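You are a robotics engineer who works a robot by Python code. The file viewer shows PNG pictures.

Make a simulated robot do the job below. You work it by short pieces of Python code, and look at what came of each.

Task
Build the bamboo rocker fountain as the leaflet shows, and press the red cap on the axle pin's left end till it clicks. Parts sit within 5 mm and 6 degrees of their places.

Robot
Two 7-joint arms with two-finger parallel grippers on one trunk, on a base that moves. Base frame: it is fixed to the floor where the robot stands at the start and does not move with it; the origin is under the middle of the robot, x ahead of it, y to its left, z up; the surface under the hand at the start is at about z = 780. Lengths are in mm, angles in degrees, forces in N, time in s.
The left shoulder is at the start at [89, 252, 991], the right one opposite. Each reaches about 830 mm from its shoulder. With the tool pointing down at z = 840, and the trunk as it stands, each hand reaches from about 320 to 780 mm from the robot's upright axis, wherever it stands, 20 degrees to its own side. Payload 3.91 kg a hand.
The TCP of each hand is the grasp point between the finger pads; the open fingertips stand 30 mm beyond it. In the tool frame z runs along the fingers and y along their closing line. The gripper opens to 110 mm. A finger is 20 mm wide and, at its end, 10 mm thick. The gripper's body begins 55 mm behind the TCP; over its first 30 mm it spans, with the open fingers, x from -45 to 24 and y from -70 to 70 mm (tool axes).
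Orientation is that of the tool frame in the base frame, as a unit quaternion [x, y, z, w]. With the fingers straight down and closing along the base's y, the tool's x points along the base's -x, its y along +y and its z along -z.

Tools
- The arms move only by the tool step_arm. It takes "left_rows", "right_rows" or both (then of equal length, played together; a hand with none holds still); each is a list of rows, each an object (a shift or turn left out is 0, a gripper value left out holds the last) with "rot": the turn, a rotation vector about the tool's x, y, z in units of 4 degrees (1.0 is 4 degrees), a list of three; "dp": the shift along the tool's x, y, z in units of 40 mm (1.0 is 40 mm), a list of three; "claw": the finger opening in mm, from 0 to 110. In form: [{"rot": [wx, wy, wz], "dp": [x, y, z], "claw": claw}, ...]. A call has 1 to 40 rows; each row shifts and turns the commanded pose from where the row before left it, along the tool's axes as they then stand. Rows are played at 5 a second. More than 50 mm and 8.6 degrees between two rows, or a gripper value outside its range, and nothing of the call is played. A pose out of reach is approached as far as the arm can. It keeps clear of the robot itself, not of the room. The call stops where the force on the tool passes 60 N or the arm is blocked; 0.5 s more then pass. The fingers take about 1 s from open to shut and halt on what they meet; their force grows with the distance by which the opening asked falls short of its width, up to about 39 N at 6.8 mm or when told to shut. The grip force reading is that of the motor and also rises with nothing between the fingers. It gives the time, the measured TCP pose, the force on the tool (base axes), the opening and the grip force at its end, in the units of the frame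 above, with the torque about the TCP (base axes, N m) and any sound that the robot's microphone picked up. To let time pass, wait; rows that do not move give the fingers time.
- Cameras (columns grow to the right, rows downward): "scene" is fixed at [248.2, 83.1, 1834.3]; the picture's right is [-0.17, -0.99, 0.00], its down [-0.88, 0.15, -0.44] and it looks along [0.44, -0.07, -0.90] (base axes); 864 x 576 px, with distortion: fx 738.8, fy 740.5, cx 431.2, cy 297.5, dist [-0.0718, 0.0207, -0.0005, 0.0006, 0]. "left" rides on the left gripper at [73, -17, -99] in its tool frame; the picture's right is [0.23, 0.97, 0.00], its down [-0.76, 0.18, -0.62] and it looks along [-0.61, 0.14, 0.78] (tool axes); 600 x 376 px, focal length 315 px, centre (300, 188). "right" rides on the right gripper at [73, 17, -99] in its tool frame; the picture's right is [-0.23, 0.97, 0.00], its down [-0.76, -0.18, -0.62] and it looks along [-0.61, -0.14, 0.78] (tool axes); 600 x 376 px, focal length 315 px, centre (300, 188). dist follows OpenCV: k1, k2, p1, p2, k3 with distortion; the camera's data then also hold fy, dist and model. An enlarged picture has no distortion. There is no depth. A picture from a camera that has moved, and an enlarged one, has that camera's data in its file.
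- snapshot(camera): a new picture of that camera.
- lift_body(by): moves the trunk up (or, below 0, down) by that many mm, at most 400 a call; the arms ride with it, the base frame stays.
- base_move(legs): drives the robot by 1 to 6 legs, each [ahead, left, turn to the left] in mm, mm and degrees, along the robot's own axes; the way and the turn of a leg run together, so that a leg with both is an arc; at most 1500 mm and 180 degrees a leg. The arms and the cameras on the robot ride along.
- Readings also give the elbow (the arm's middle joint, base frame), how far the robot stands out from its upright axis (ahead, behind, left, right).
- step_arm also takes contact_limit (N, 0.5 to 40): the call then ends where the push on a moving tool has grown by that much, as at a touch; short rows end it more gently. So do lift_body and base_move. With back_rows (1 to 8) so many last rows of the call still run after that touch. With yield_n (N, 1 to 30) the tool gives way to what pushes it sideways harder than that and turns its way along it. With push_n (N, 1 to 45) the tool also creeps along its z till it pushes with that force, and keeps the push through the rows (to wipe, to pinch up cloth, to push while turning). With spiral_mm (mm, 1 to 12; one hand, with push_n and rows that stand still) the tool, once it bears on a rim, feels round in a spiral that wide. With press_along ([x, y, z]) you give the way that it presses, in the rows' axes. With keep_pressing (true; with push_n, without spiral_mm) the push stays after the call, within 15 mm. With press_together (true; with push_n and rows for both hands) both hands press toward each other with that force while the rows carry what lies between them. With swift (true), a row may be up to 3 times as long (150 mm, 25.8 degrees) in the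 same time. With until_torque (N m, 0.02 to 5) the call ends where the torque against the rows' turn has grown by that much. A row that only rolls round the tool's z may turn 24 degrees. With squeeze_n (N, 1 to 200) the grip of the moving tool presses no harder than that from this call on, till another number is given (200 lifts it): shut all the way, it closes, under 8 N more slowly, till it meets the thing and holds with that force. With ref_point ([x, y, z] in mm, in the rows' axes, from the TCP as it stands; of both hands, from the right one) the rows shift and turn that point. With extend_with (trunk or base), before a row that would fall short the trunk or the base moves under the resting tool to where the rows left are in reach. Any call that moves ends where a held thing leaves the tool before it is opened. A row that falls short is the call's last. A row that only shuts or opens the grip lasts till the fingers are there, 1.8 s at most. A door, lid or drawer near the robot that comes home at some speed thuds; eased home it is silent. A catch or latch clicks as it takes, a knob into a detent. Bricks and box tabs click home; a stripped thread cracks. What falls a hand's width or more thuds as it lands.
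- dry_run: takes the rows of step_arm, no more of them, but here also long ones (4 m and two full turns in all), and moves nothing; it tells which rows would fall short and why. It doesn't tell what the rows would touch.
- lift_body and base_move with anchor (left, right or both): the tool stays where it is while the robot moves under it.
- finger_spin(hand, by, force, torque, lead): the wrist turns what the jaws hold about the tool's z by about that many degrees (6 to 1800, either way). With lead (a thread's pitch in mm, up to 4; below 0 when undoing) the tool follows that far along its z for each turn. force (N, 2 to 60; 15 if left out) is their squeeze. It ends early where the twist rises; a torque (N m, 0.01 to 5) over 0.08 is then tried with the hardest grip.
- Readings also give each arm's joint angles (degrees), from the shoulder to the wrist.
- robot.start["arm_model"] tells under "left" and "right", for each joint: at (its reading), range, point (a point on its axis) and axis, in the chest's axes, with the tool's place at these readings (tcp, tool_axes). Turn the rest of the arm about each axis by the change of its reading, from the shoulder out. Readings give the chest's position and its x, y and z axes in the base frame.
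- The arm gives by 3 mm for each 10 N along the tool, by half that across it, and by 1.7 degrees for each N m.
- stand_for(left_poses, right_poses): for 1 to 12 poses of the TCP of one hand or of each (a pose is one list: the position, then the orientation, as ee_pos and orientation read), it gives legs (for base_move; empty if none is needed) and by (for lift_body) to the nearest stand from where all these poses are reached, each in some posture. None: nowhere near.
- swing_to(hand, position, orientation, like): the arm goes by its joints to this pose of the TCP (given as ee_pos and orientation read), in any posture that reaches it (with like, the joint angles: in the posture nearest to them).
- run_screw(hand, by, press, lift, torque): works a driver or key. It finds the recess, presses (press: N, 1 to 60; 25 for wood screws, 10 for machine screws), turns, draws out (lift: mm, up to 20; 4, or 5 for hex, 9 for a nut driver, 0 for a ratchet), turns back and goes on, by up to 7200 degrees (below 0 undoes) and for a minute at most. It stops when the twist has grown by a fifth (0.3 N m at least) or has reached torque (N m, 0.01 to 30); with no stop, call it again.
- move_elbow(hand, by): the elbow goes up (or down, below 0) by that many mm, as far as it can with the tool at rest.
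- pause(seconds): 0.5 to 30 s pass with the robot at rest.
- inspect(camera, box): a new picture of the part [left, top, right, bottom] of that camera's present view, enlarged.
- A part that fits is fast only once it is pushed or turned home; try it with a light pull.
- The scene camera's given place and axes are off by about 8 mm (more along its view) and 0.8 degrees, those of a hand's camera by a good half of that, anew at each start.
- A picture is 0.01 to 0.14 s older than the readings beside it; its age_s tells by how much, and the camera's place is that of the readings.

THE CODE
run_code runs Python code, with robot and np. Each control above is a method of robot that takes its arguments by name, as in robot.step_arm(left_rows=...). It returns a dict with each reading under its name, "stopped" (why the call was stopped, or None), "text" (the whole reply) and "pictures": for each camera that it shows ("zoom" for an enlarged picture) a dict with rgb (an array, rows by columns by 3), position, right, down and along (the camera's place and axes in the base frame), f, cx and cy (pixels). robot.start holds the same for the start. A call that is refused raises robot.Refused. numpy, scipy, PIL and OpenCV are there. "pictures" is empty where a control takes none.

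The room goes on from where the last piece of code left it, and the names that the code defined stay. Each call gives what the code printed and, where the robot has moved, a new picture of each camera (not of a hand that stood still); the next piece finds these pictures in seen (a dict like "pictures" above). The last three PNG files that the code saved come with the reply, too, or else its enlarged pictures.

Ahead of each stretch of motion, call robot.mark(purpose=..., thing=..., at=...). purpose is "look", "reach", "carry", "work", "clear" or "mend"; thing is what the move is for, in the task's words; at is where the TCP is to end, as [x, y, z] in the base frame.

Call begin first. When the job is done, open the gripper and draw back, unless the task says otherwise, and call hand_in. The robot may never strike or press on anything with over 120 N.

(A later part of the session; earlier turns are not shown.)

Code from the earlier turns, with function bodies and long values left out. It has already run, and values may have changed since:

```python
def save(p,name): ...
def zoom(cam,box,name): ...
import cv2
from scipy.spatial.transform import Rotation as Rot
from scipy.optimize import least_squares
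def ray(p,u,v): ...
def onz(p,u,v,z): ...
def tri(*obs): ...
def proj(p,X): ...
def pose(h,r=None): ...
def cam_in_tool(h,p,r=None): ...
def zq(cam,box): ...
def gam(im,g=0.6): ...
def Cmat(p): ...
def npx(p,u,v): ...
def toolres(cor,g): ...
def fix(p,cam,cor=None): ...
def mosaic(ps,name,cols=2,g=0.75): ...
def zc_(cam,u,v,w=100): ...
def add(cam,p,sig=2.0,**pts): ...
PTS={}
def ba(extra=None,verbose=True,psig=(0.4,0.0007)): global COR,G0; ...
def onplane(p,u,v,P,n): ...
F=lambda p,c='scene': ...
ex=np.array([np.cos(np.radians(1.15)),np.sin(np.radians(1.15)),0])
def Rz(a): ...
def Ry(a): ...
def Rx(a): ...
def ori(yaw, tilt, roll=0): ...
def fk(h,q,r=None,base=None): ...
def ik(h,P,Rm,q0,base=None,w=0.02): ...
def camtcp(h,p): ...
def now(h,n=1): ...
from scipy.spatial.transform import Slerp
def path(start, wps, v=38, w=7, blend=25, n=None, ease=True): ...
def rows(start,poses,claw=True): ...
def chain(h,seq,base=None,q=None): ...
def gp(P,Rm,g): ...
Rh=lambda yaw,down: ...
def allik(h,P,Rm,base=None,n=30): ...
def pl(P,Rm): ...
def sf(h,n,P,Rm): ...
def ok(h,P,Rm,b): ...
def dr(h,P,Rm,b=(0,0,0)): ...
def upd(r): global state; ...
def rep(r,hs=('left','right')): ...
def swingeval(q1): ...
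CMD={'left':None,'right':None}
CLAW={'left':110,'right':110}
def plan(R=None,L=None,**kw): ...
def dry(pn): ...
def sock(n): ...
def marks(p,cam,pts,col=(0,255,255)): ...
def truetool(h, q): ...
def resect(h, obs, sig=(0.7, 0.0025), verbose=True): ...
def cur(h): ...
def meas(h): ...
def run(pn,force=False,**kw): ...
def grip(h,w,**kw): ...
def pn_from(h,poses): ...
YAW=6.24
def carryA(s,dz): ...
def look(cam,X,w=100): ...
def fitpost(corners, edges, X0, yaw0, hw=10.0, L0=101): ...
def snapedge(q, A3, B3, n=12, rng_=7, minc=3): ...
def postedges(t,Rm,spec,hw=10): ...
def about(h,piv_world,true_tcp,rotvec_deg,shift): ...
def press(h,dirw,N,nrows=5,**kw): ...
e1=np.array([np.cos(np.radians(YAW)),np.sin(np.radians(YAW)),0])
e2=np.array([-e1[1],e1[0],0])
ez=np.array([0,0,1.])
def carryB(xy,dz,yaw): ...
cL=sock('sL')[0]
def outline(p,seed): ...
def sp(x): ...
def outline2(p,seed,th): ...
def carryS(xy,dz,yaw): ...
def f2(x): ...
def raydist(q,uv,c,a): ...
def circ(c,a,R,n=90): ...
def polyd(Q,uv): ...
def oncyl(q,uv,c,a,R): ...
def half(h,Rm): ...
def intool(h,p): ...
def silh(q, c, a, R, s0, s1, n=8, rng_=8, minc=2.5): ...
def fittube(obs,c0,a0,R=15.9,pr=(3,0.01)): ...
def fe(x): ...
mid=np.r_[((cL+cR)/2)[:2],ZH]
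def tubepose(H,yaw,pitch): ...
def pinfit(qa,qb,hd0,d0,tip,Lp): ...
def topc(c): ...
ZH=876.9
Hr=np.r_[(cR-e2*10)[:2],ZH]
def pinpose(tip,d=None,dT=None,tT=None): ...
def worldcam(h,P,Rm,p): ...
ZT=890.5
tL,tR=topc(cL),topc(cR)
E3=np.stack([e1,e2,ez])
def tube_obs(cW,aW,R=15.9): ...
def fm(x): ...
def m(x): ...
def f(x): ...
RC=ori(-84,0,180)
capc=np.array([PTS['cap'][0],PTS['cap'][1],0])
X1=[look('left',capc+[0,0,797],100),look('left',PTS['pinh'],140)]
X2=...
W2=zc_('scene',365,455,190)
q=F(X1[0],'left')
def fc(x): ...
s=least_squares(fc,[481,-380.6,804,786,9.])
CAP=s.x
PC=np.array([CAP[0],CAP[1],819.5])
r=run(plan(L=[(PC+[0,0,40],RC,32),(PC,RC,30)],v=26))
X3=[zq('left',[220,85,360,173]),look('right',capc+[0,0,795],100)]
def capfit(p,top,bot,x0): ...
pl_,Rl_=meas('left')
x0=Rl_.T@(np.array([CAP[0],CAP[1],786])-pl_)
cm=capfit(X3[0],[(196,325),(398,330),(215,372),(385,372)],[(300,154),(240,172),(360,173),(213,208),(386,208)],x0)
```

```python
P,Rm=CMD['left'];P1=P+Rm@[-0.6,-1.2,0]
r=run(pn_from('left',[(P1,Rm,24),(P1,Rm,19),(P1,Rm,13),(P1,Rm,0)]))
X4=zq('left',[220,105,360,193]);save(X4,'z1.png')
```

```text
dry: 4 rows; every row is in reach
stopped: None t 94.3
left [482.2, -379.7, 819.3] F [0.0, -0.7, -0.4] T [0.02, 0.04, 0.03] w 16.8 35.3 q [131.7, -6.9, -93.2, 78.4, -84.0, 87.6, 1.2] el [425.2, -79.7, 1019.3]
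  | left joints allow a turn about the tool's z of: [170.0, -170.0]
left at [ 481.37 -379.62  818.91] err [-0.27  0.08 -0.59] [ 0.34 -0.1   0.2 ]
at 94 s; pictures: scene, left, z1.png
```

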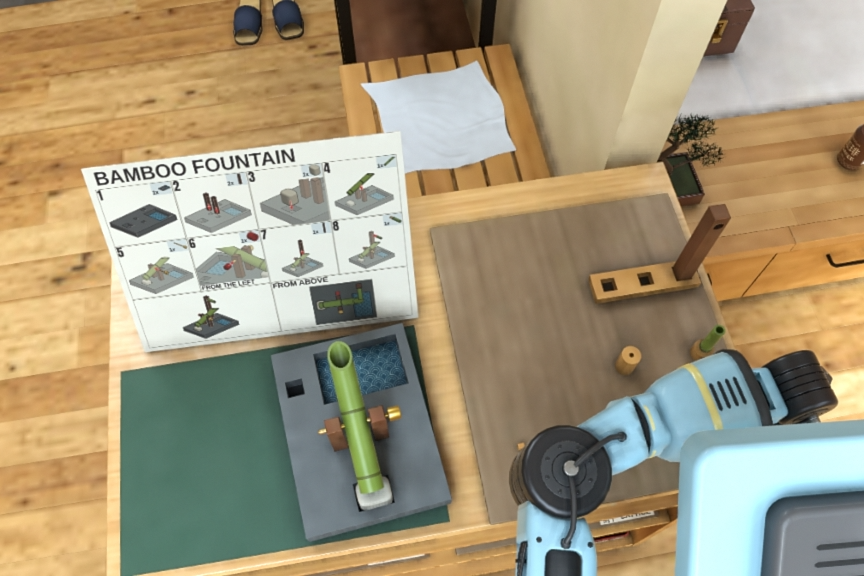

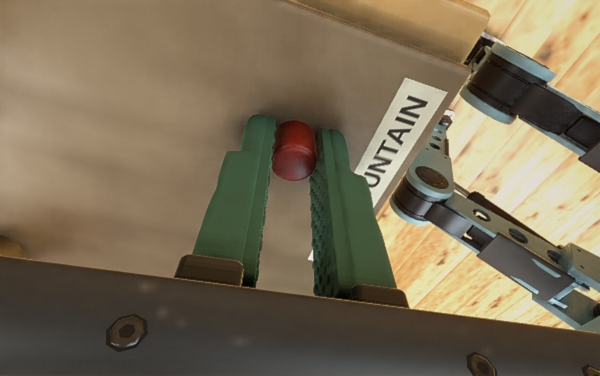

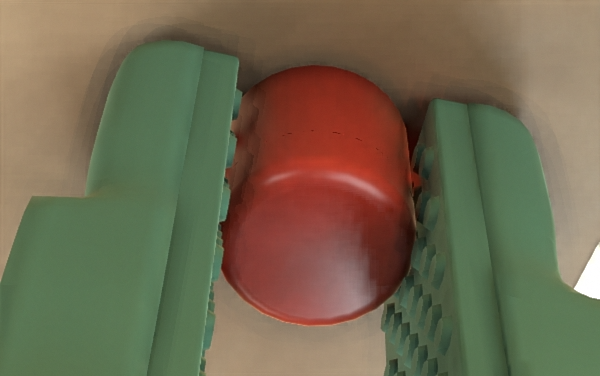

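```python
cm=capfit(X4,[(310,325),(245,303),(385,301),(221,250)],[(315,65),(258,83),(375,85),(401,120)],np.array([-0.3,0,33.2]))
P,Rm=CMD['left'];CMD['left']=(meas('left')[0],half('left',meas('left')[1]));P,Rm=CMD['left']
Hl=np.r_[(cL+e2*10)[:2],ZH+0.5]
robot.mark(purpose='carry',thing='red cap',at=(Hl+e2*34).tolist())
r=run(plan(L=[(P+[0,0,50],Rm),(P+[5,70,150],ori(-84,12,180))]))
r=robot.base_move(legs=[[22,373,0]]);rep(r);print(r['robot x, y, heading'],r['chest position'])
CMD['left']=meas('left');CMD['right']=meas('right')
```

```text
cap mouth in tool [-0.55  0.35 33.74] [0.4  2.29 0.93 5.29 0.88 1.75 0.7  2.24 1.35]
dry: 8 rows; every row is in reach
stopped: None t 96.4
left [487.8, -308.5, 968.5] F [-0.2, 0.0, 0.3] T [0.03, 0.0, -0.03] w 16.8 35.6 q [141.5, 10.1, -79.7, 90.3, -74.4, 90.8, -1.0] el [416.1, 21.0, 1081.4]
  | left joints allow a turn about the tool's z of: [170.0, -190.0]
left at [ 487.43 -308.68  968.58] err [ 1.07  0.94 -0.33] [ 0.21  0.08 -0.18]
stopped: None t 100.3
left [508.3, 63.4, 968.7] F [0.3, 0.0, -0.1] T [-0.03, -0.02, 0.0] w 16.8 35.2 q [141.5, 10.1, -79.7, 90.3, -74.4, 90.8, -1.0] el [437.1, 394.5, 1080.8]
right [593.6, -205.7, 1038.9] F [1.0, 0.5, 0.0] T [0.02, 0.01, 0.01] w 28.6 0.2 q [109.8, 54.5, -44.6, 70.0, 149.2, -93.8, 115.5] el [329.1, -398.0, 950.5]
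[28.6, 109.0, 0.6] [104.5, 110.9, 999.6]
at 100 s; pictures: scene, right, left
```

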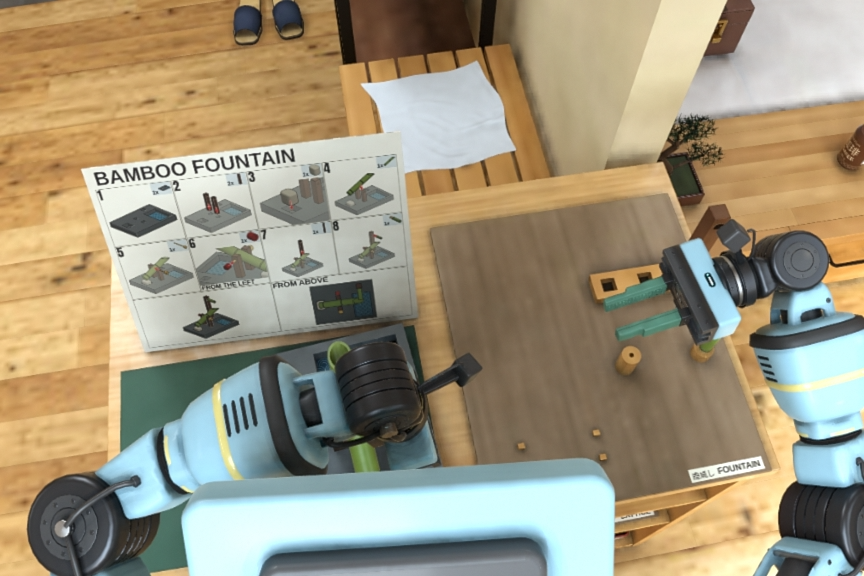

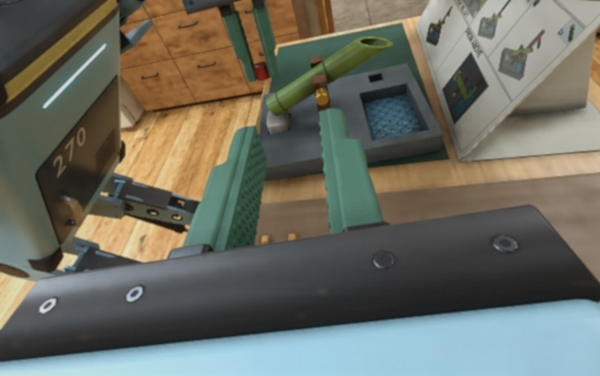

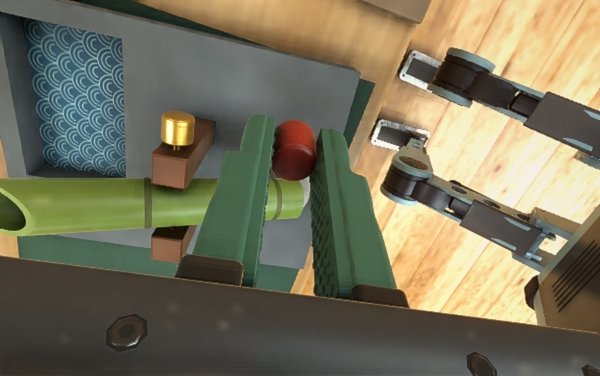

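```python
RCp=Rh(YAW-90,0);cm=np.array([-0.5,0.2,33.5])
PCp=Hl+e2*30-RCp@cm
RB_=Rh(YAW+90,5);PBk=gp(Hr+[0,0,0.5]-e2*27,RB_,[0,0,30])
WL=[(np.array([515,200,975.]),ori(-84,45,180)),(PCp+e2*25+ez*35,Rh(YAW-90,8)),(PCp,RCp)]
P,Rm=CMD['right']
WR=[(PBk-e2*60+ez*45,Rh(YAW+90,7),8),(PBk,RB_,0)]
dry(plan(R=WR+[(PBk+e2*20,RB_)],L=WL+[(PCp-e2*35,RCp)],blend=20))
robot.mark(purpose='carry',thing='red cap',at=(PCp-e2*29).tolist())
r=run(plan(R=WR,L=WL,blend=20))
Y=[look('left',Hl+e2*15,150),look('right',Hr-e2*10,170)];mosaic(Y,'z1.png');Ys=zc_('scene',355,425,144);save(Ys,'z2.png')
```

```text
dry: 15 rows; every row is in reach
dry: 14 rows; every row is in reach
stopped: None t 103.5
right [574.4, 44.9, 878.9] F [0.2, 0.2, -0.3] T [0.0, -0.02, -0.01] w 0.0 30.2 q [90.3, 39.1, -53.3, 93.9, 138.0, -55.3, 108.6] el [358.4, -329.9, 842.8]
left [551.0, 243.8, 878.6] F [0.3, -0.2, 0.6] T [-0.04, 0.04, -0.02] w 16.7 35.6 q [76.9, 50.3, -43.3, 106.2, -39.4, 45.1, -72.8] el [281.7, 606.6, 827.8]
  | left joints allow a turn about the tool's z of: [120.0, -310.0]
  | right joints allow a turn about the tool's z of: [80.0, -300.0]
right at [573.49  45.26 878.85] err [ 1.03  1.38 -1.17] [ 0.28 -0.2  -0.04]
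left at [550.95 243.3  878.83] err [-0.1   2.29  0.93] [ 0.11  0.22 -0.01]
at 104 s; pictures: scene, right, left, z1.png, z2.png
```

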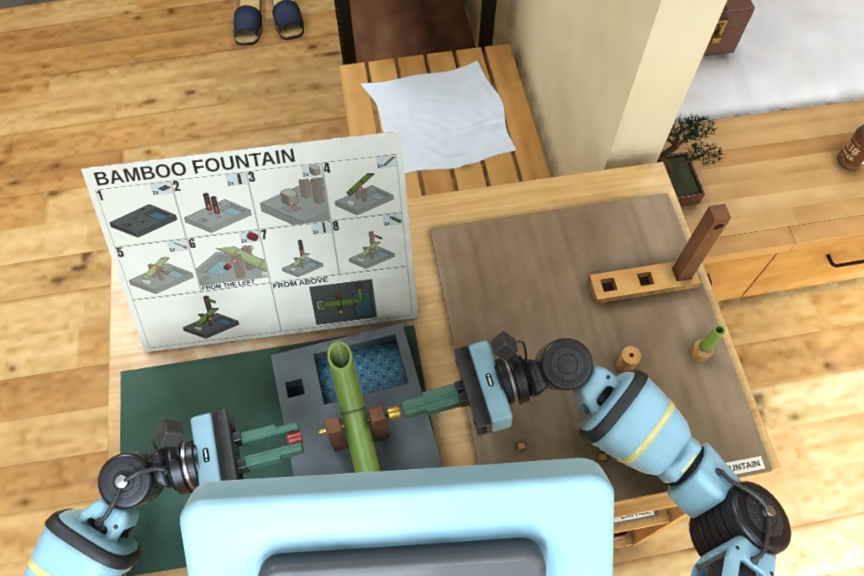

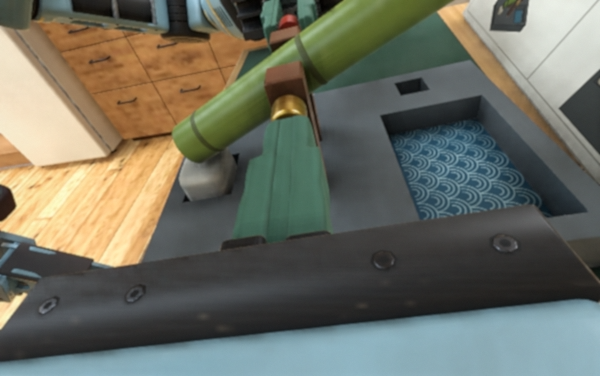

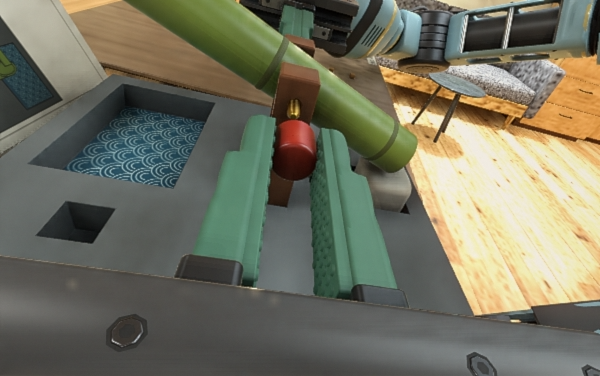

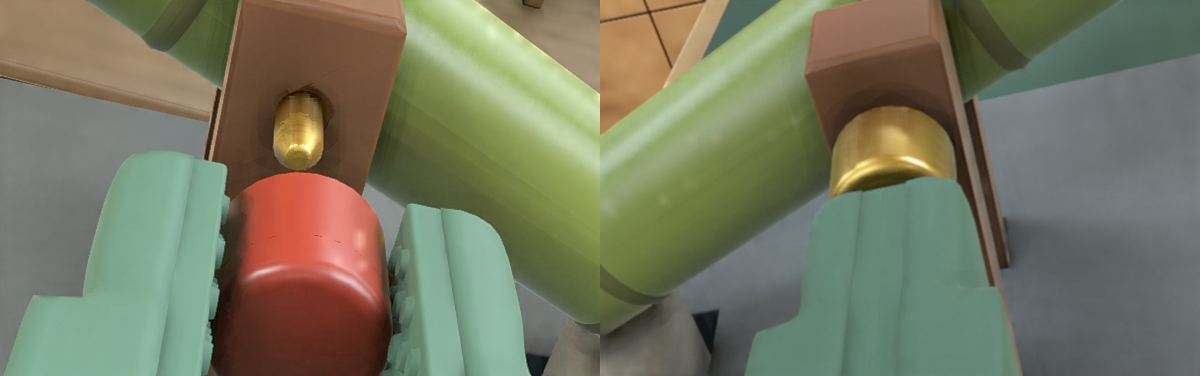

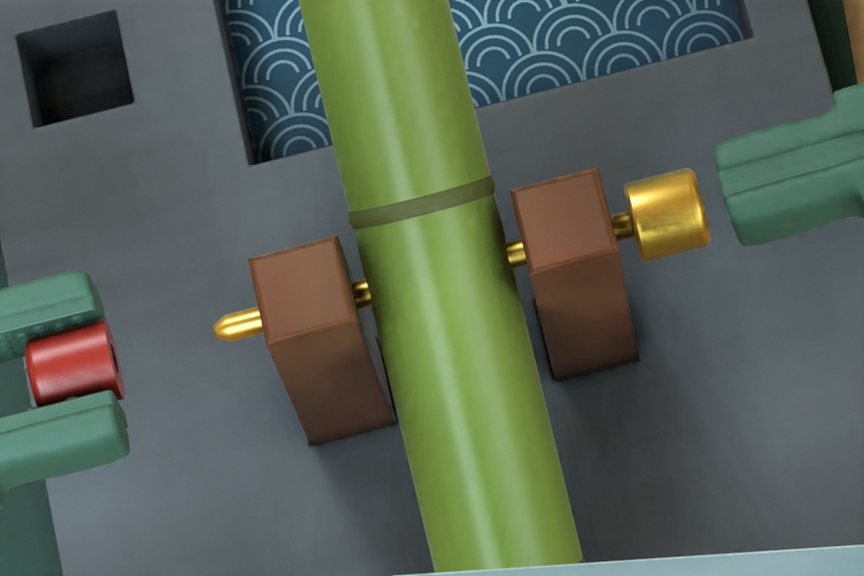

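```python
Y2=[zq('left',[245,55,345,118]),zq('left',[20,180,130,249]),zq('left',[110,80,280,187]),zq('left',[220,105,360,193])]
mosaic([marks(p,'left',['sTnl','sTfl','sTfr','sTnr','pnl','pnr',tL[0],tL[3],Hl]) for p in Y2],'z1.png',g=1)
Yc=zc_('scene',312,435,60);save(Yc,'z2.png')
```

```text
at 104 s; pictures: z1.png, z2.png
```

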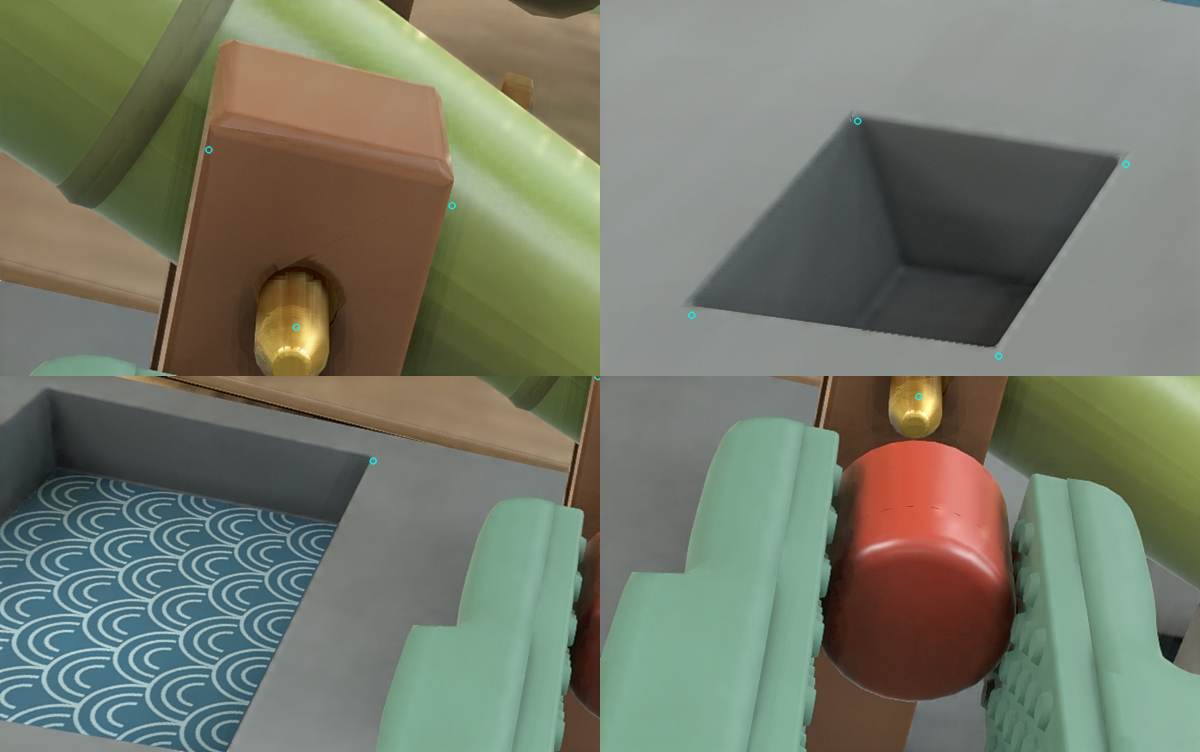

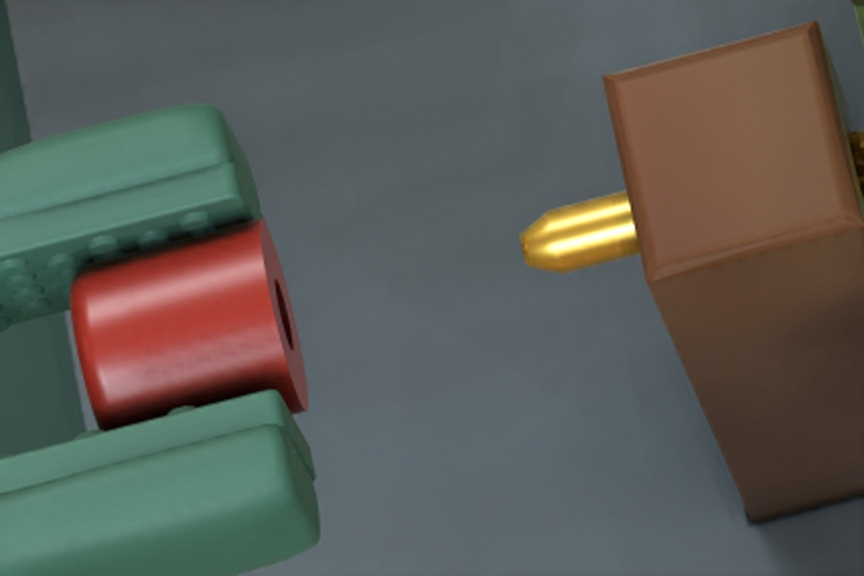

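```python
adL,(Pl,Rl)=resect('left',[(Y2[0],(209,130),tL[0]),(Y2[0],(453,184),tL[3]),(Y2[1],(252,114),'sTfr'),(Y2[1],(521,156),'sTnr'),(Y2[1],(394,347),'sTnl'),(Y2[1],(87,305),'sTfl'),(Y2[2],(370,81),'pnr')],sig=(1.2,0.004))
Sq=F(Yc)
print('scene post top',[np.round(E3@(onz(Sq,*uv,ZT)-t),2) for uv,t in (((603,76),tL[0]),((650,284),tL[3]),((817,20),tL[1]))])
tipW,e=tri((adL(Y2[0]),292,367),(Sq,522,250));print('pin tip',E3@(tipW-Hl),e,'hole',E3@(onplane(adL(Y2[0]),297,308,Hl,e2)-Hl))
cmW=Pl+Rl@cm;print('cap by hand',E3@(cmW-Hl),'dir',np.degrees(E3@Rl[:,2]))
print('cap by scene',E3@(onz(Sq,285,315,cmW[2])-Hl),'tip by scene',E3@(onz(Sq,522,250,tipW[2])-Hl))
q=adL(Y2[3])
def fc(x):
    c=x[:3];d=-e2+x[3]*e1+x[4]*ez;d/=np.linalg.norm(d);Qt=proj(q,circ(c-d*16.8,d,8.9));Qb=proj(q,circ(c,d,8.95))
    return [polyd(Qt,uv)/2 for uv in [(310,324),(245,298),(385,300)]]+[polyd(Qb,uv) for uv in [(315,65),(258,83),(375,85),(401,120)]]+list((proj(Sq,c)[0]-[285,315])/3)+[x[3]/0.005,x[4]/0.01]
s=least_squares(fc,np.r_[cmW,0,0],x_scale='jac');print('cap fit',E3@(s.x[:3]-Hl),np.degrees(s.x[3:]),s.fun,'in tool',Rl.T@(s.x[:3]-Pl));cmW=s.x[:3]
```

```text
resect [-0.35  1.36  0.85] [0.03 0.05 0.21] res px [-0.9 -0.2 -0.   1.4  0.2 -1.6  1.4 -0.9  0.7  0.  -1.6  1.6  1.1 -1.1]
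scene post top [array([0.34, 0.01, 0.  ]), array([ 0.22, -0.26,  0.  ]), array([0.45, 0.15, 0.  ])]
pin tip [ 0.39 11.25  0.17] [0.1, 0.1] hole [-0.03 -0.    0.09]
cap by hand [-0.17 31.95 -0.42] dir [ -0.19 -57.3   -0.03]
cap by scene [ 0.33 33.33 -0.42] tip by scene [ 0.5  11.22  0.17]
cap fit [ 0.08 33.07  0.2 ] [ 0.06 -0.47] [ 0.46  1.61  0.34  0.06  0.62  0.06  0.81  0.77 -0.01  0.21 -0.82] in tool [ 0.12 -0.04 32.39]
at 104 s; pictures: none, as the robot has not moved
```

```python
P,Rm=CMD['right'];p0=meas('right')[0]
robot.mark(purpose='work',thing='axle pin',at=(P+e2*13).tolist())
r=run(pn_from('right',[(P+e2*d-e1*min(1,d/6)*0.6,Rm,0) for d in (3,6,8,10,11.5,13,14,15,16)]),contact_limit=3)
print('advanced',E3@(meas('right')[0]-p0))
Ys=zc_('scene',355,425,144);save(Ys,'z2.png')
```

```text
dry: 9 rows; every row is in reach
stopped: stopped in row 9 (right hand): the force on the tool changed by as much as was asked; the commanded pose now lies on the row's line, as far along as the tool got t 105.9
right [570.9, 57.1, 881.4] F [0.2, -1.2, -0.5] T [0.0, -0.01, -0.02] w 0.0 29.8 q [90.6, 38.0, -53.9, 94.6, 137.0, -53.8, 109.7] el [358.6, -323.2, 841.6]
  | right joints allow a turn about the tool's z of: [80.0, -300.0]
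  | stopped in row 9 (right hand): the force on the tool changed by as much as was asked; the commanded pose now lies on the row's line, as far along as the tool got
right at [570.51  57.51 881.41] err [ 0.4  -2.21  1.39] [ 0.22 -0.17 -0.06]
advanced [-1.62 12.51  2.56]
at 106 s; pictures: scene, right, left, z2.png
```

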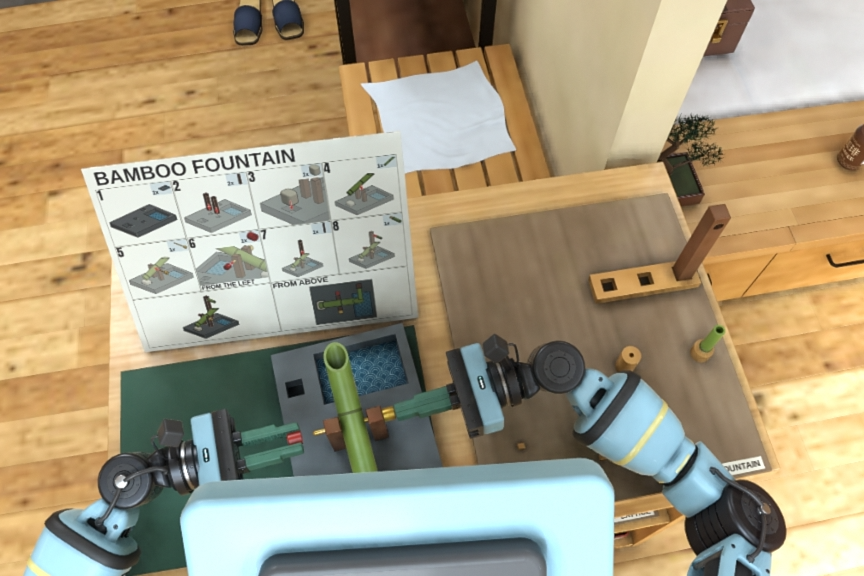

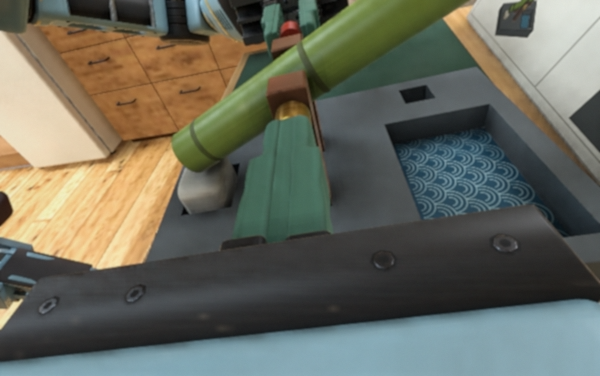

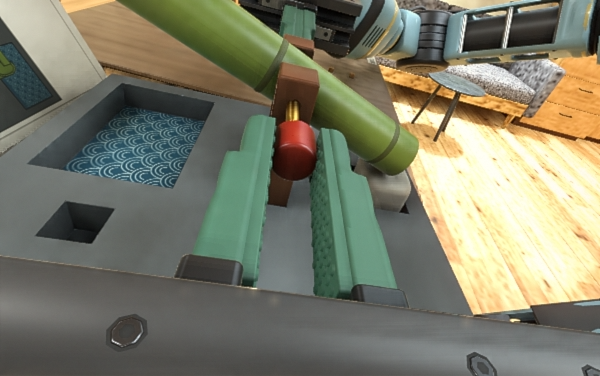

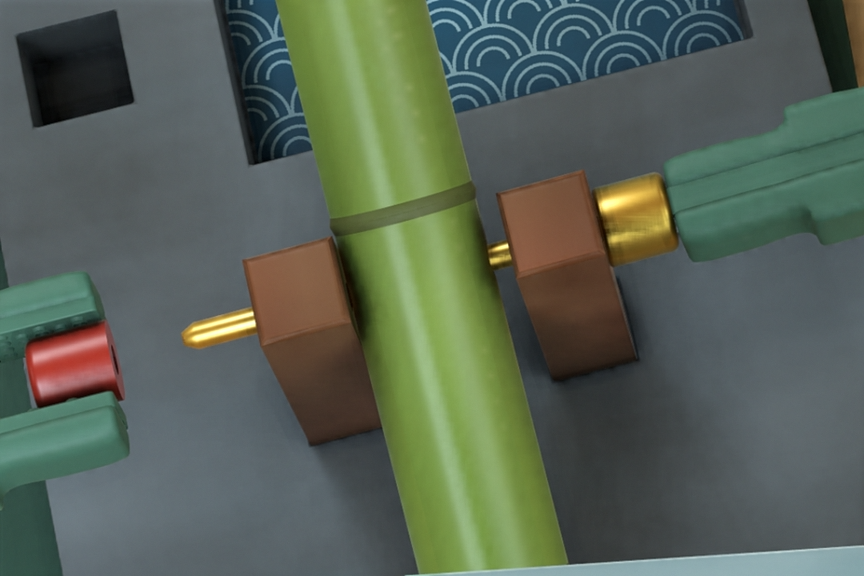

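```python
P,Rm=CMD['left'];p0=meas('left')[0];PL0=p0.copy();PR0=meas('right')[0]
robot.mark(purpose='work',thing='red cap',at=(P-e2*30).tolist())
r=run(pn_from('left',[(P-e2*d+e1*0.2,Rm,0) for d in (4,8,12,14.5,17,19.5,22,24.5,27,29,31,33)]),contact_limit=3)
print('advanced',E3@(meas('left')[0]-p0),'right F',r['right_wrist_force'])
Ys=zc_('scene',355,425,144);save(Ys,'z2.png');save(zq('left',[220,75,380,175]),'z1.png')
```

```text
dry: 12 rows; every row is in reach
stopped: stopped in row 12 (left hand): the force on the tool changed by as much as was asked; the commanded pose now lies on the row's line, as far along as the tool got t 108.8
left [554.3, 214.8, 877.4] F [0.3, -0.3, 0.0] T [-0.01, 0.02, -0.01] w 16.7 34.9 q [79.1, 47.1, -46.1, 106.3, -42.8, 42.2, -70.4] el [296.9, 590.0, 825.6]
  | left joints allow a turn about the tool's z of: [120.0, -320.0]
  | stopped in row 12 (left hand): the force on the tool changed by as much as was asked; the commanded pose now lies on the row's line, as far along as the tool got
left at [554.58 214.49 878.2 ] err [-0.26  6.26  0.3 ] [ 0.27  0.19 -0.1 ]
advanced [  0.77 -28.84  -0.74] right F [-0.6, -0.8, -0.1]
at 109 s; pictures: scene, left, z2.png, z1.png
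```

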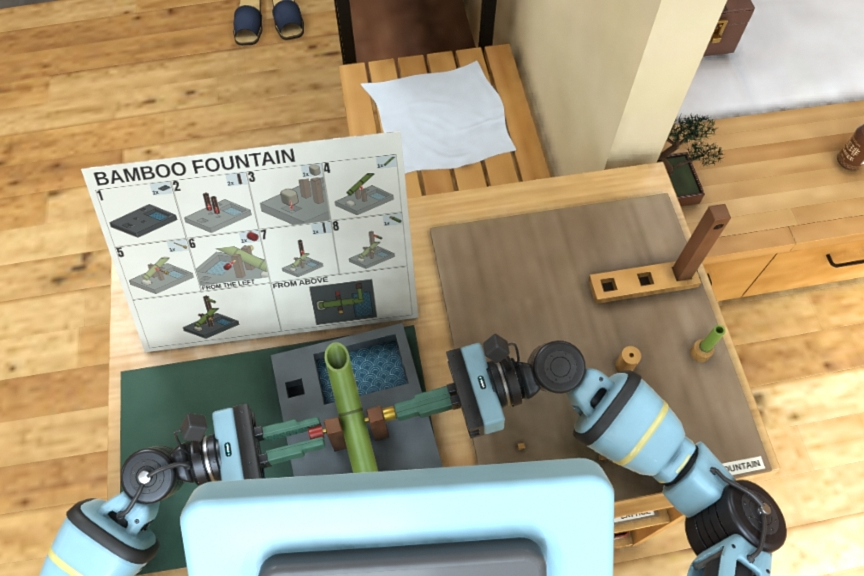

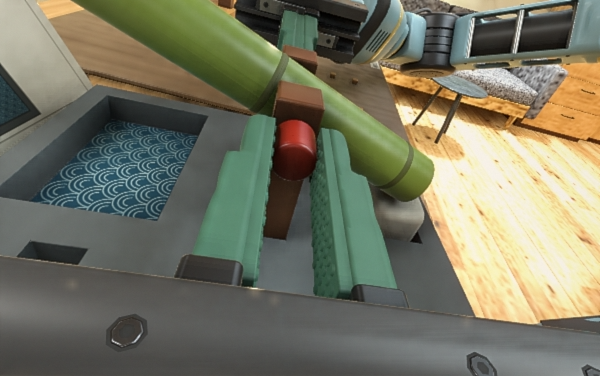

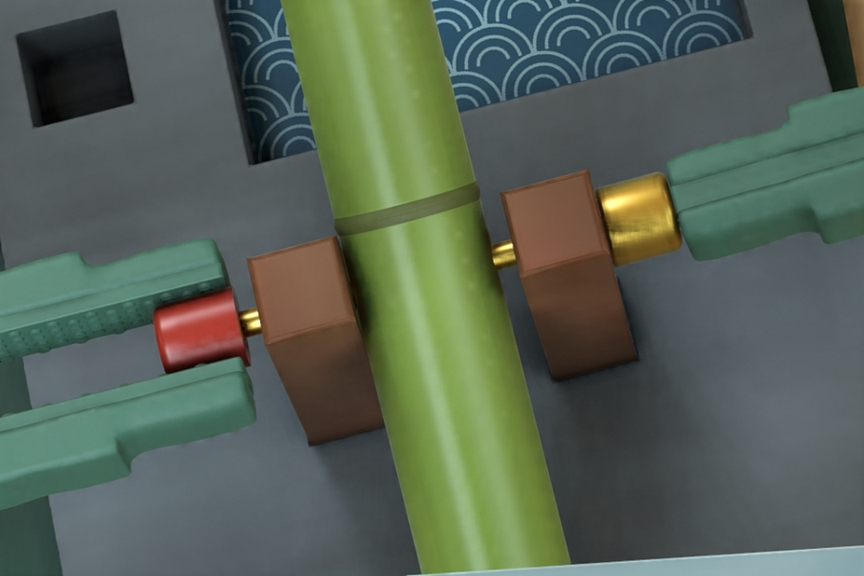

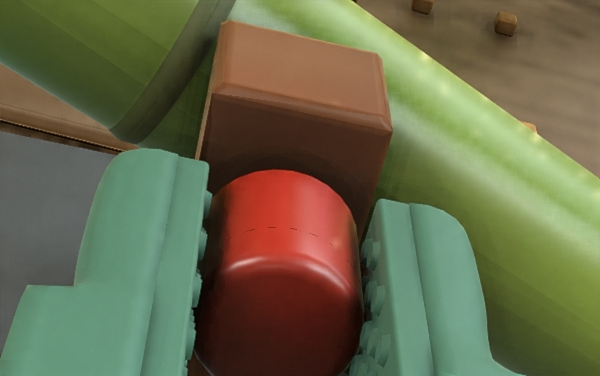

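```python
def squeeze(dl,dr):
    Pl,Rl=CMD['left'];P,Rm=CMD['right']
    pn={**pn_from('left',[(Pl-e2*d,Rl,0) for d in dl]),**pn_from('right',[(P+e2*d,Rm,0) for d in dr])}
    r=run(pn);print({k:v for k,v in r.items() if 'mean' in k or 'sound' in k or 'hear' in k})
    print('left',E3@(meas('left')[0]-PL0),'right',E3@(meas('right')[0]-PR0));return r
robot.mark(purpose='work',thing='red cap',at=(CMD['left'][0]-e2*3).tolist())
r=squeeze([1.5,3,4.5,6,6,6],[0.3,1.2,2.4,3.6,3.6,3.6])
Ys=zc_('scene',355,425,144);save(Ys,'z2.png')
```

```text
dry: 6 rows; every row is in reach
stopped: None t 110.0
left [556.0, 211.6, 879.1] F [-0.8, 11.1, -0.3] T [-0.09, -0.03, -0.01] w 16.7 34.6 q [79.2, 46.8, -46.3, 106.2, -43.1, 41.8, -70.1] el [295.9, 590.7, 825.8]
right [573.0, 54.9, 882.3] F [0.6, -10.8, -0.3] T [0.05, 0.02, -0.03] w 0.0 30.0 q [90.6, 38.2, -53.7, 94.5, 137.0, -53.9, 109.8] el [359.0, -328.6, 844.3]
  | left joints allow a turn about the tool's z of: [120.0, -320.0]
  | right joints allow a turn about the tool's z of: [80.0, -300.0]
  | heard: snap
left at [555.58 211.73 879.24] err [0.36 3.21 1.04] [-0.13  0.    0.12]
right at [572.48  55.44 881.58] err [ 2.36 -5.65  0.18] [-0.1  -0.02 -0.27]
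{'left_mean force': [-1.28, 11.53, -0.21], 'right_mean force': [1.34, -11.04, -0.31], 'heard': 'snap'}
left [  1.48 -31.69   0.3 ] right [ 1.73 -2.27  0.18]
at 110 s; pictures: scene, left, z2.png
```

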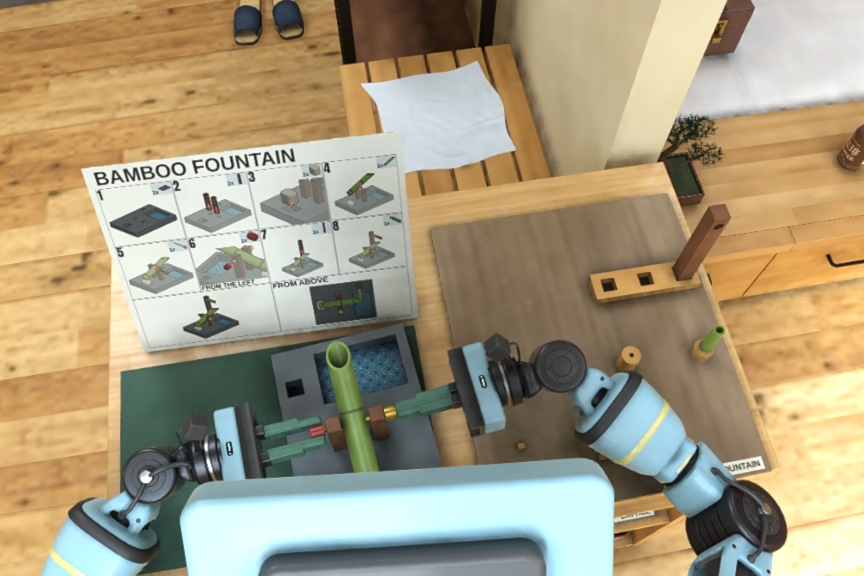

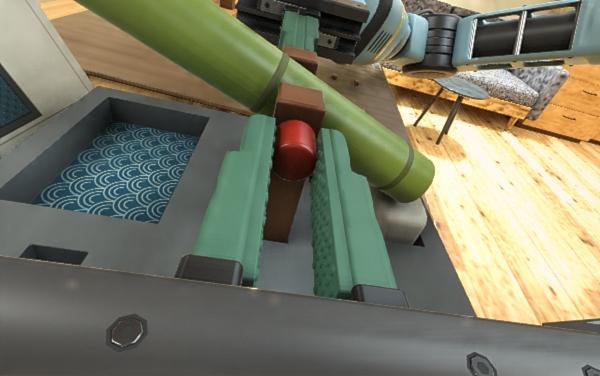

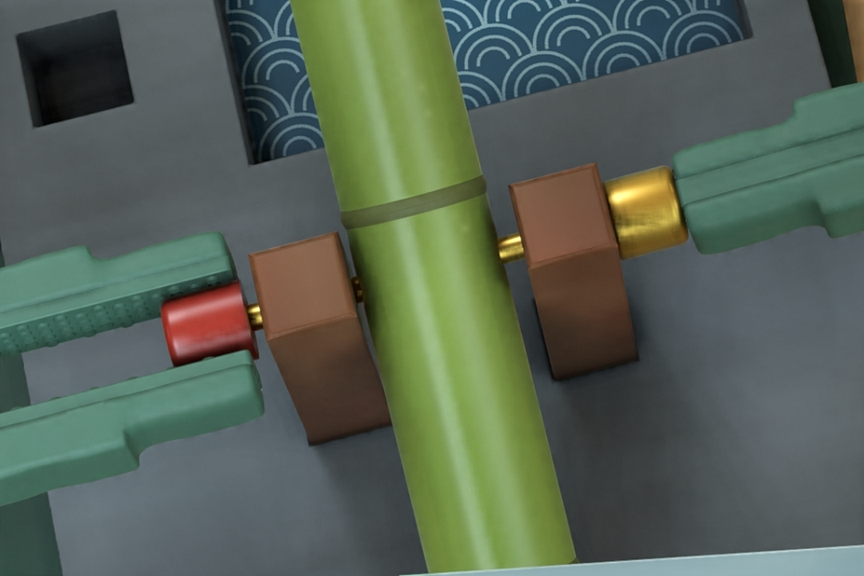

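```python
Pl,Rl=CMD['left'];P,Rm=CMD['right']
robot.mark(purpose='clear',thing='red cap',at=[610,375,905])
pn={**pn_from('left',[(Pl+e2*1.7,Rl,0),(Pl+e2*3.2,Rl,0),(Pl+e2*3.2,Rl,22),(Pl+e2*3.2,Rl,32),(Pl+e2*3.2,Rl,36)]),**pn_from('right',[(P-e2*d,Rm,0) for d in (1.8,4,7,11,16)])}
r=run(pn)
CMD['left']=(meas('left')[0],half('left',meas('left')[1]));CMD['right']=(meas('right')[0],half('right',meas('right')[1]))
Pl,Rl=CMD['left'];P,Rm=CMD['right']
axT=PTS['Th']+ex*12;print(axT)
RTp=ori(1.1,40);PTp=gp([axT[0],axT[1],955],RTp,[0,0,8]);preTp=PTp-RTp[:,2]*50+[0,0,10]
WR=[(P-e2*45+ez*25,Rm,10),(np.array([625,-200,1000.]),Slerp([0,1],Rot.from_matrix([Rm,RTp]))(0.55).as_matrix(),35),(preTp+[-20,15,10],RTp,46),(preTp,RTp,46)]
WL=[(Pl+e2*50,Rl,60),(np.array([610,375,905.]),Rh(-84,2),100)]
dry(plan(R=WR+[(PTp,RTp)],blend=20))
robot.mark(purpose='reach',thing='tall post',at=PTp.tolist())
r=run(plan(R=WR,L=WL,blend=20))
Z=[look('right',PTS['Th']+[0,0,5],130),look('left',sock('sT')[0],130)];mosaic([marks(Z[0],'right',['Th']),marks(Z[1],'left',['sTnl','sTfl','sTfr','sTnr'])],'z1.png',g=1)
Ys=zc_('scene',355,425,144);save(Ys,'z2.png')
```

```text
dry: 5 rows; every row is in reach
stopped: None t 111.3
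left [555.3, 212.3, 879.0] F [1.0, -0.4, -0.2] T [0.0, -0.02, 0.03] w 36.0 0.1 q [79.2, 46.6, -46.3, 106.2, -43.1, 41.9, -70.1] el [299.6, 591.6, 823.5]
right [574.2, 44.3, 881.0] F [-0.6, 0.5, -1.0] T [0.0, -0.03, 0.04] w 0.0 30.6 q [90.1, 39.1, -52.8, 94.1, 137.7, -55.4, 109.1] el [352.6, -330.6, 843.2]
  | left joints allow a turn about the tool's z of: [120.0, -320.0]
  | right joints allow a turn about the tool's z of: [80.0, -300.0]
left at [554.86 211.27 878.57] err [-0.02 -0.43  0.37] [-0.15  0.02 -0.11]
right at [573.57  44.34 881.2 ] err [ 1.71 -0.85 -0.21] [ 0.06 -0.04 -0.09]
[ 748.73 -387.99  956.2 ]
dry: 27 rows; every row is in reach
dry: 25 rows; every row is in reach
stopped: None t 116.8
right [709.8, -388.4, 1010.5] F [-0.4, 0.1, -0.4] T [-0.03, -0.01, -0.03] w 45.8 0.0 q [125.6, 58.4, -57.6, 71.6, 72.4, -80.8, 8.2] el [319.6, -410.9, 1008.6]
left [608.7, 376.1, 906.8] F [0.4, 0.3, 0.0] T [-0.01, 0.01, 0.02] w 99.8 0.1 q [82.4, 52.4, -36.1, 82.8, -33.7, 70.1, -76.5] el [286.2, 617.8, 863.5]
  | left joints allow a turn about the tool's z of: [110.0, -280.0]
  | right joints allow a turn about the tool's z of: [170.0, -180.0]
right at [ 709.84 -388.46 1010.96] err [-1.61  0.25  1.53] [-0.14  0.33  0.07]
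left at [608.35 376.13 906.17] err [-1.65  1.13  1.17] [-0.26  0.09  0.06]
at 117 s; pictures: scene, right, left, z1.png, z2.png
```

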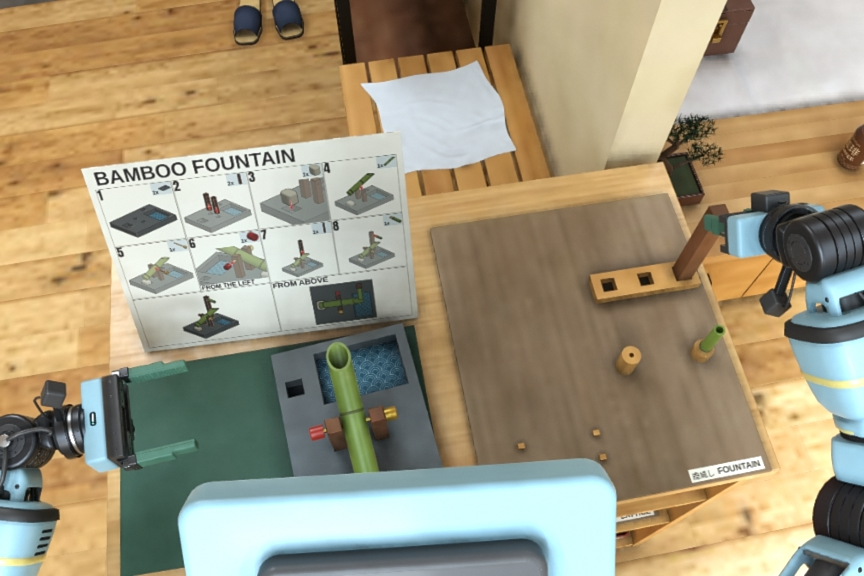

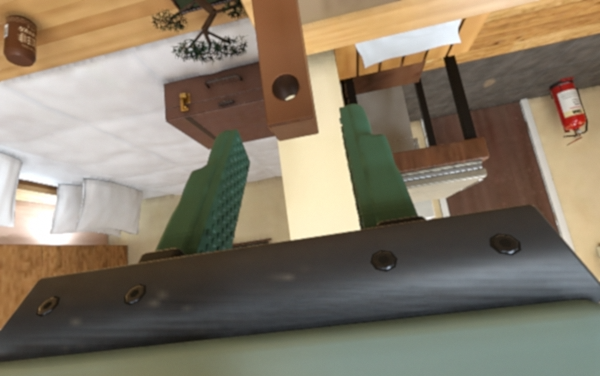

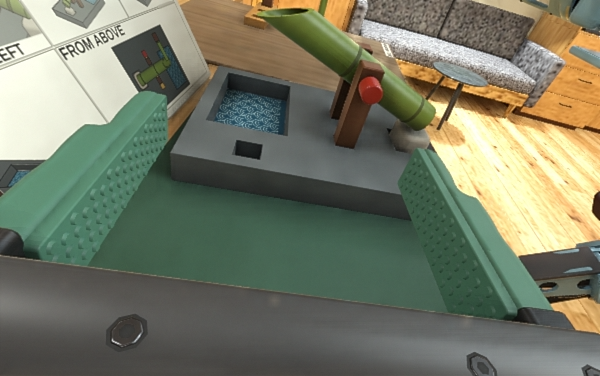

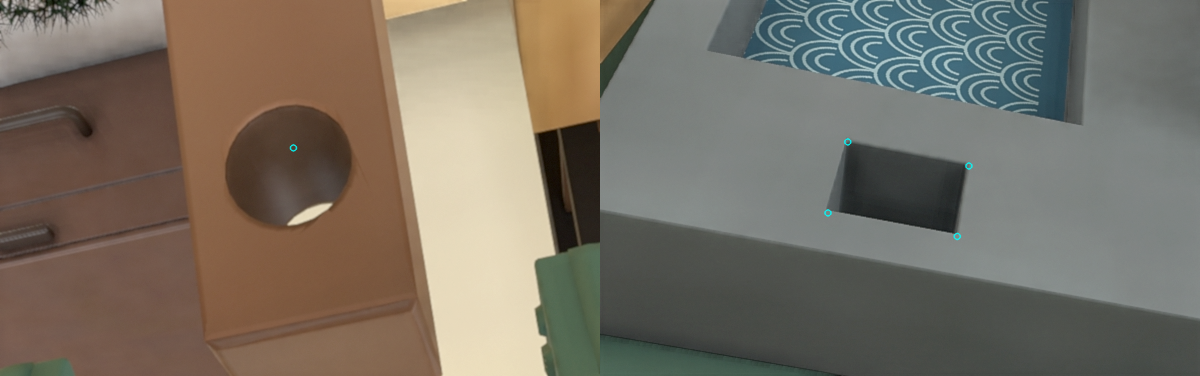

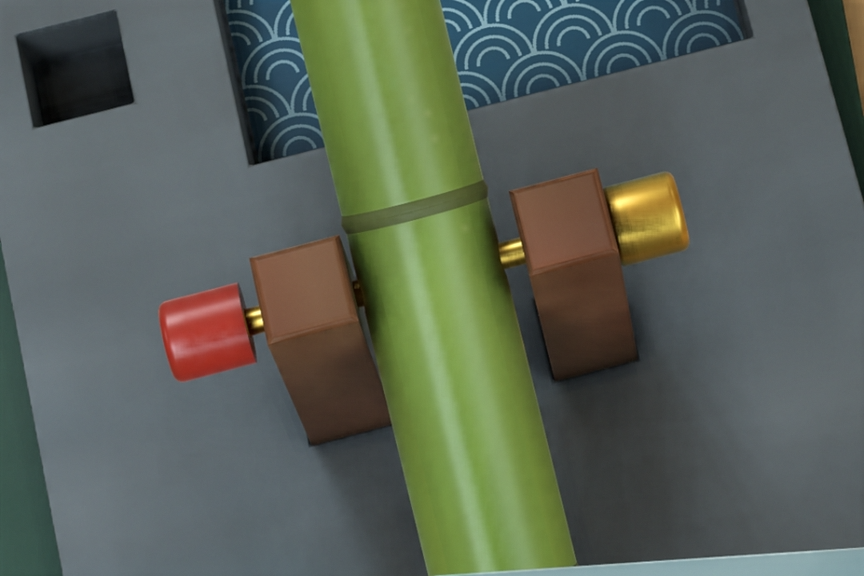

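```python
a=zc_('scene',343,302,80);save(a,'z1.png');b=zq('left',[100,20,200,110]);save(b,'z2.png');c=zc_('scene',350,425,100);save(c,'z3.png')
q=F(c)
```

```text
at 117 s; pictures: z1.png, z2.png, z3.png
```

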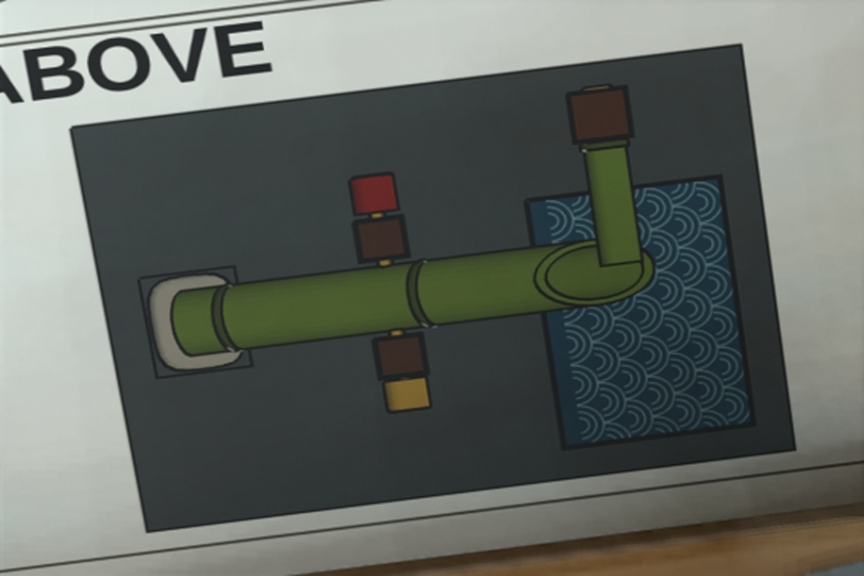

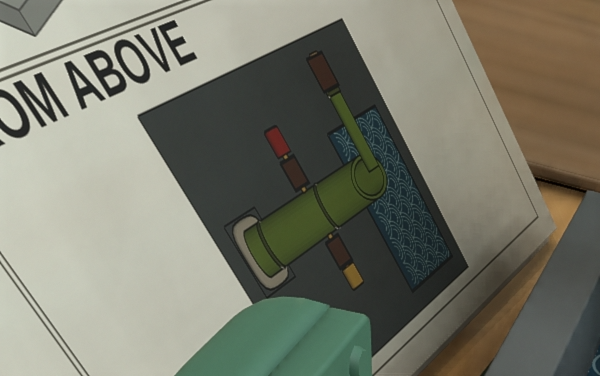

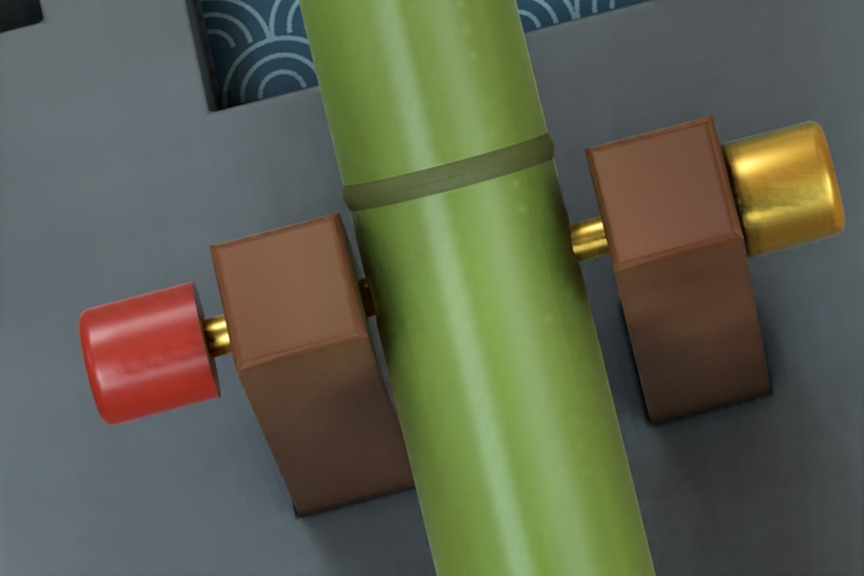

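```python
def along(uvs,R,s0):
    f=lambda x:[polyd(proj(q,circ(mid+e1*x[1]+ez*0.5+e2*x[0],e2,R)),uv) for uv in uvs]
    s=least_squares(f,[s0,0.4]);return s.x,s.fun
print('cap mouth',along([(193,283),(220,396),(211,338)],9,42))
print('cap end',along([(79,320),(89,372),(103,417)],8.3,60))
print('head end',along([(820,128),(836,180),(845,228)],8.3,-54))
print('post faces',[round(float((onz(q,*uv,ZT)-mid)@e2),2) for uv in [(211,246),(241,372),(714,116),(743,236)]])
print('tube',[round(float((onz(q,*uv,880)-mid)@e2),2) for uv in [(356,230),(562,190)]])
Hm=cv2.getPerspectiveTransform(np.float32([(71,127),(742,44),(795,450),(146,532)]),np.float32([(0,200),(270,200),(270,0),(0,0)]))
g=lambda *uv: cv2.perspectiveTransform(np.float32([[uv]]),Hm)[0,0]
for n,uv in dict(capend=(372,174),capmouth=(377,213),Lout=(378,217),Lin=(384,260),Rin=(398,336),Rout=(402,376),headend=(408,409),T1=(597,90),T2=(602,141),collar=(604,150),spoutend=(620,263),tenon=(596,86)).items(): print(n,g(*uv))
```

```text
cap mouth (array([42.69,  0.78]), array([0.04, 0.02, 0.05]))
cap end (array([60.31,  1.37]), array([0.03, 0.04, 0.01]))
head end (array([-54.9 ,   0.82]), array([0.16, 0.22, 0.07]))
post faces [38.45, 37.96, -39.27, -39.12]
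tube [17.31, -14.36]
capend [115.46 160.32]
capmouth [114.94 141.48]
Lout [115.08 139.51]
Lin [114.7  118.55]
Rin [115.38  80.94]
Rout [114.39  61.17]
headend [114.65  44.59]
T1 [209.87 186.82]
T2 [208.96 162.42]
collar [209.25 158.03]
spoutend [209.2  102.88]
tenon [209.7  188.76]
at 117 s; pictures: none, as the robot has not moved
```

```python
adR,(Pt,Rt)=resect('right',[(Z[0],(289,166),'Th')],sig=(1.0,0.002))
Q=[onplane(adR(Z[0]),*uv,PTS['Th'],ex) for uv in [(205,340),(416,298)]];print(Q,np.linalg.norm(Q[0]-Q[1]))
CMD['right']=(Pt,half('right',Rt))
robot.mark(purpose='reach',thing='tall post',at=PTp.tolist())
r=run(plan(R=[(PTp,RTp,38)],v=22))
Z=[zq('right',[215,120,365,214]),zq('right',[200,0,360,100])];mosaic(Z,'z1.png')
```

```text
resect [ 0.4  -1.62 -0.5 ] [0.07 0.01 0.01] res px [ 0.2 -0.7]
[array([ 736.97, -400.25,  974.76]), array([ 736.5 , -376.53,  974.88])] 23.7320681085627
dry: 6 rows; every row is in reach
stopped: None t 118.7
right [746.2, -389.7, 961.3] F [0.7, -0.4, -0.7] T [-0.03, 0.01, 0.01] w 38.1 0.0 q [120.9, 54.7, -57.9, 65.2, 70.6, -73.7, 5.4] el [335.5, -397.4, 991.7]
  | right joints allow a turn about the tool's z of: [170.0, -180.0]
right at [ 744.91 -389.83  961.29] err [ 1.33 -1.74  0.17] [-0.19 -0.11 -0.04]
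at 119 s; pictures: scene, right, z1.png
```

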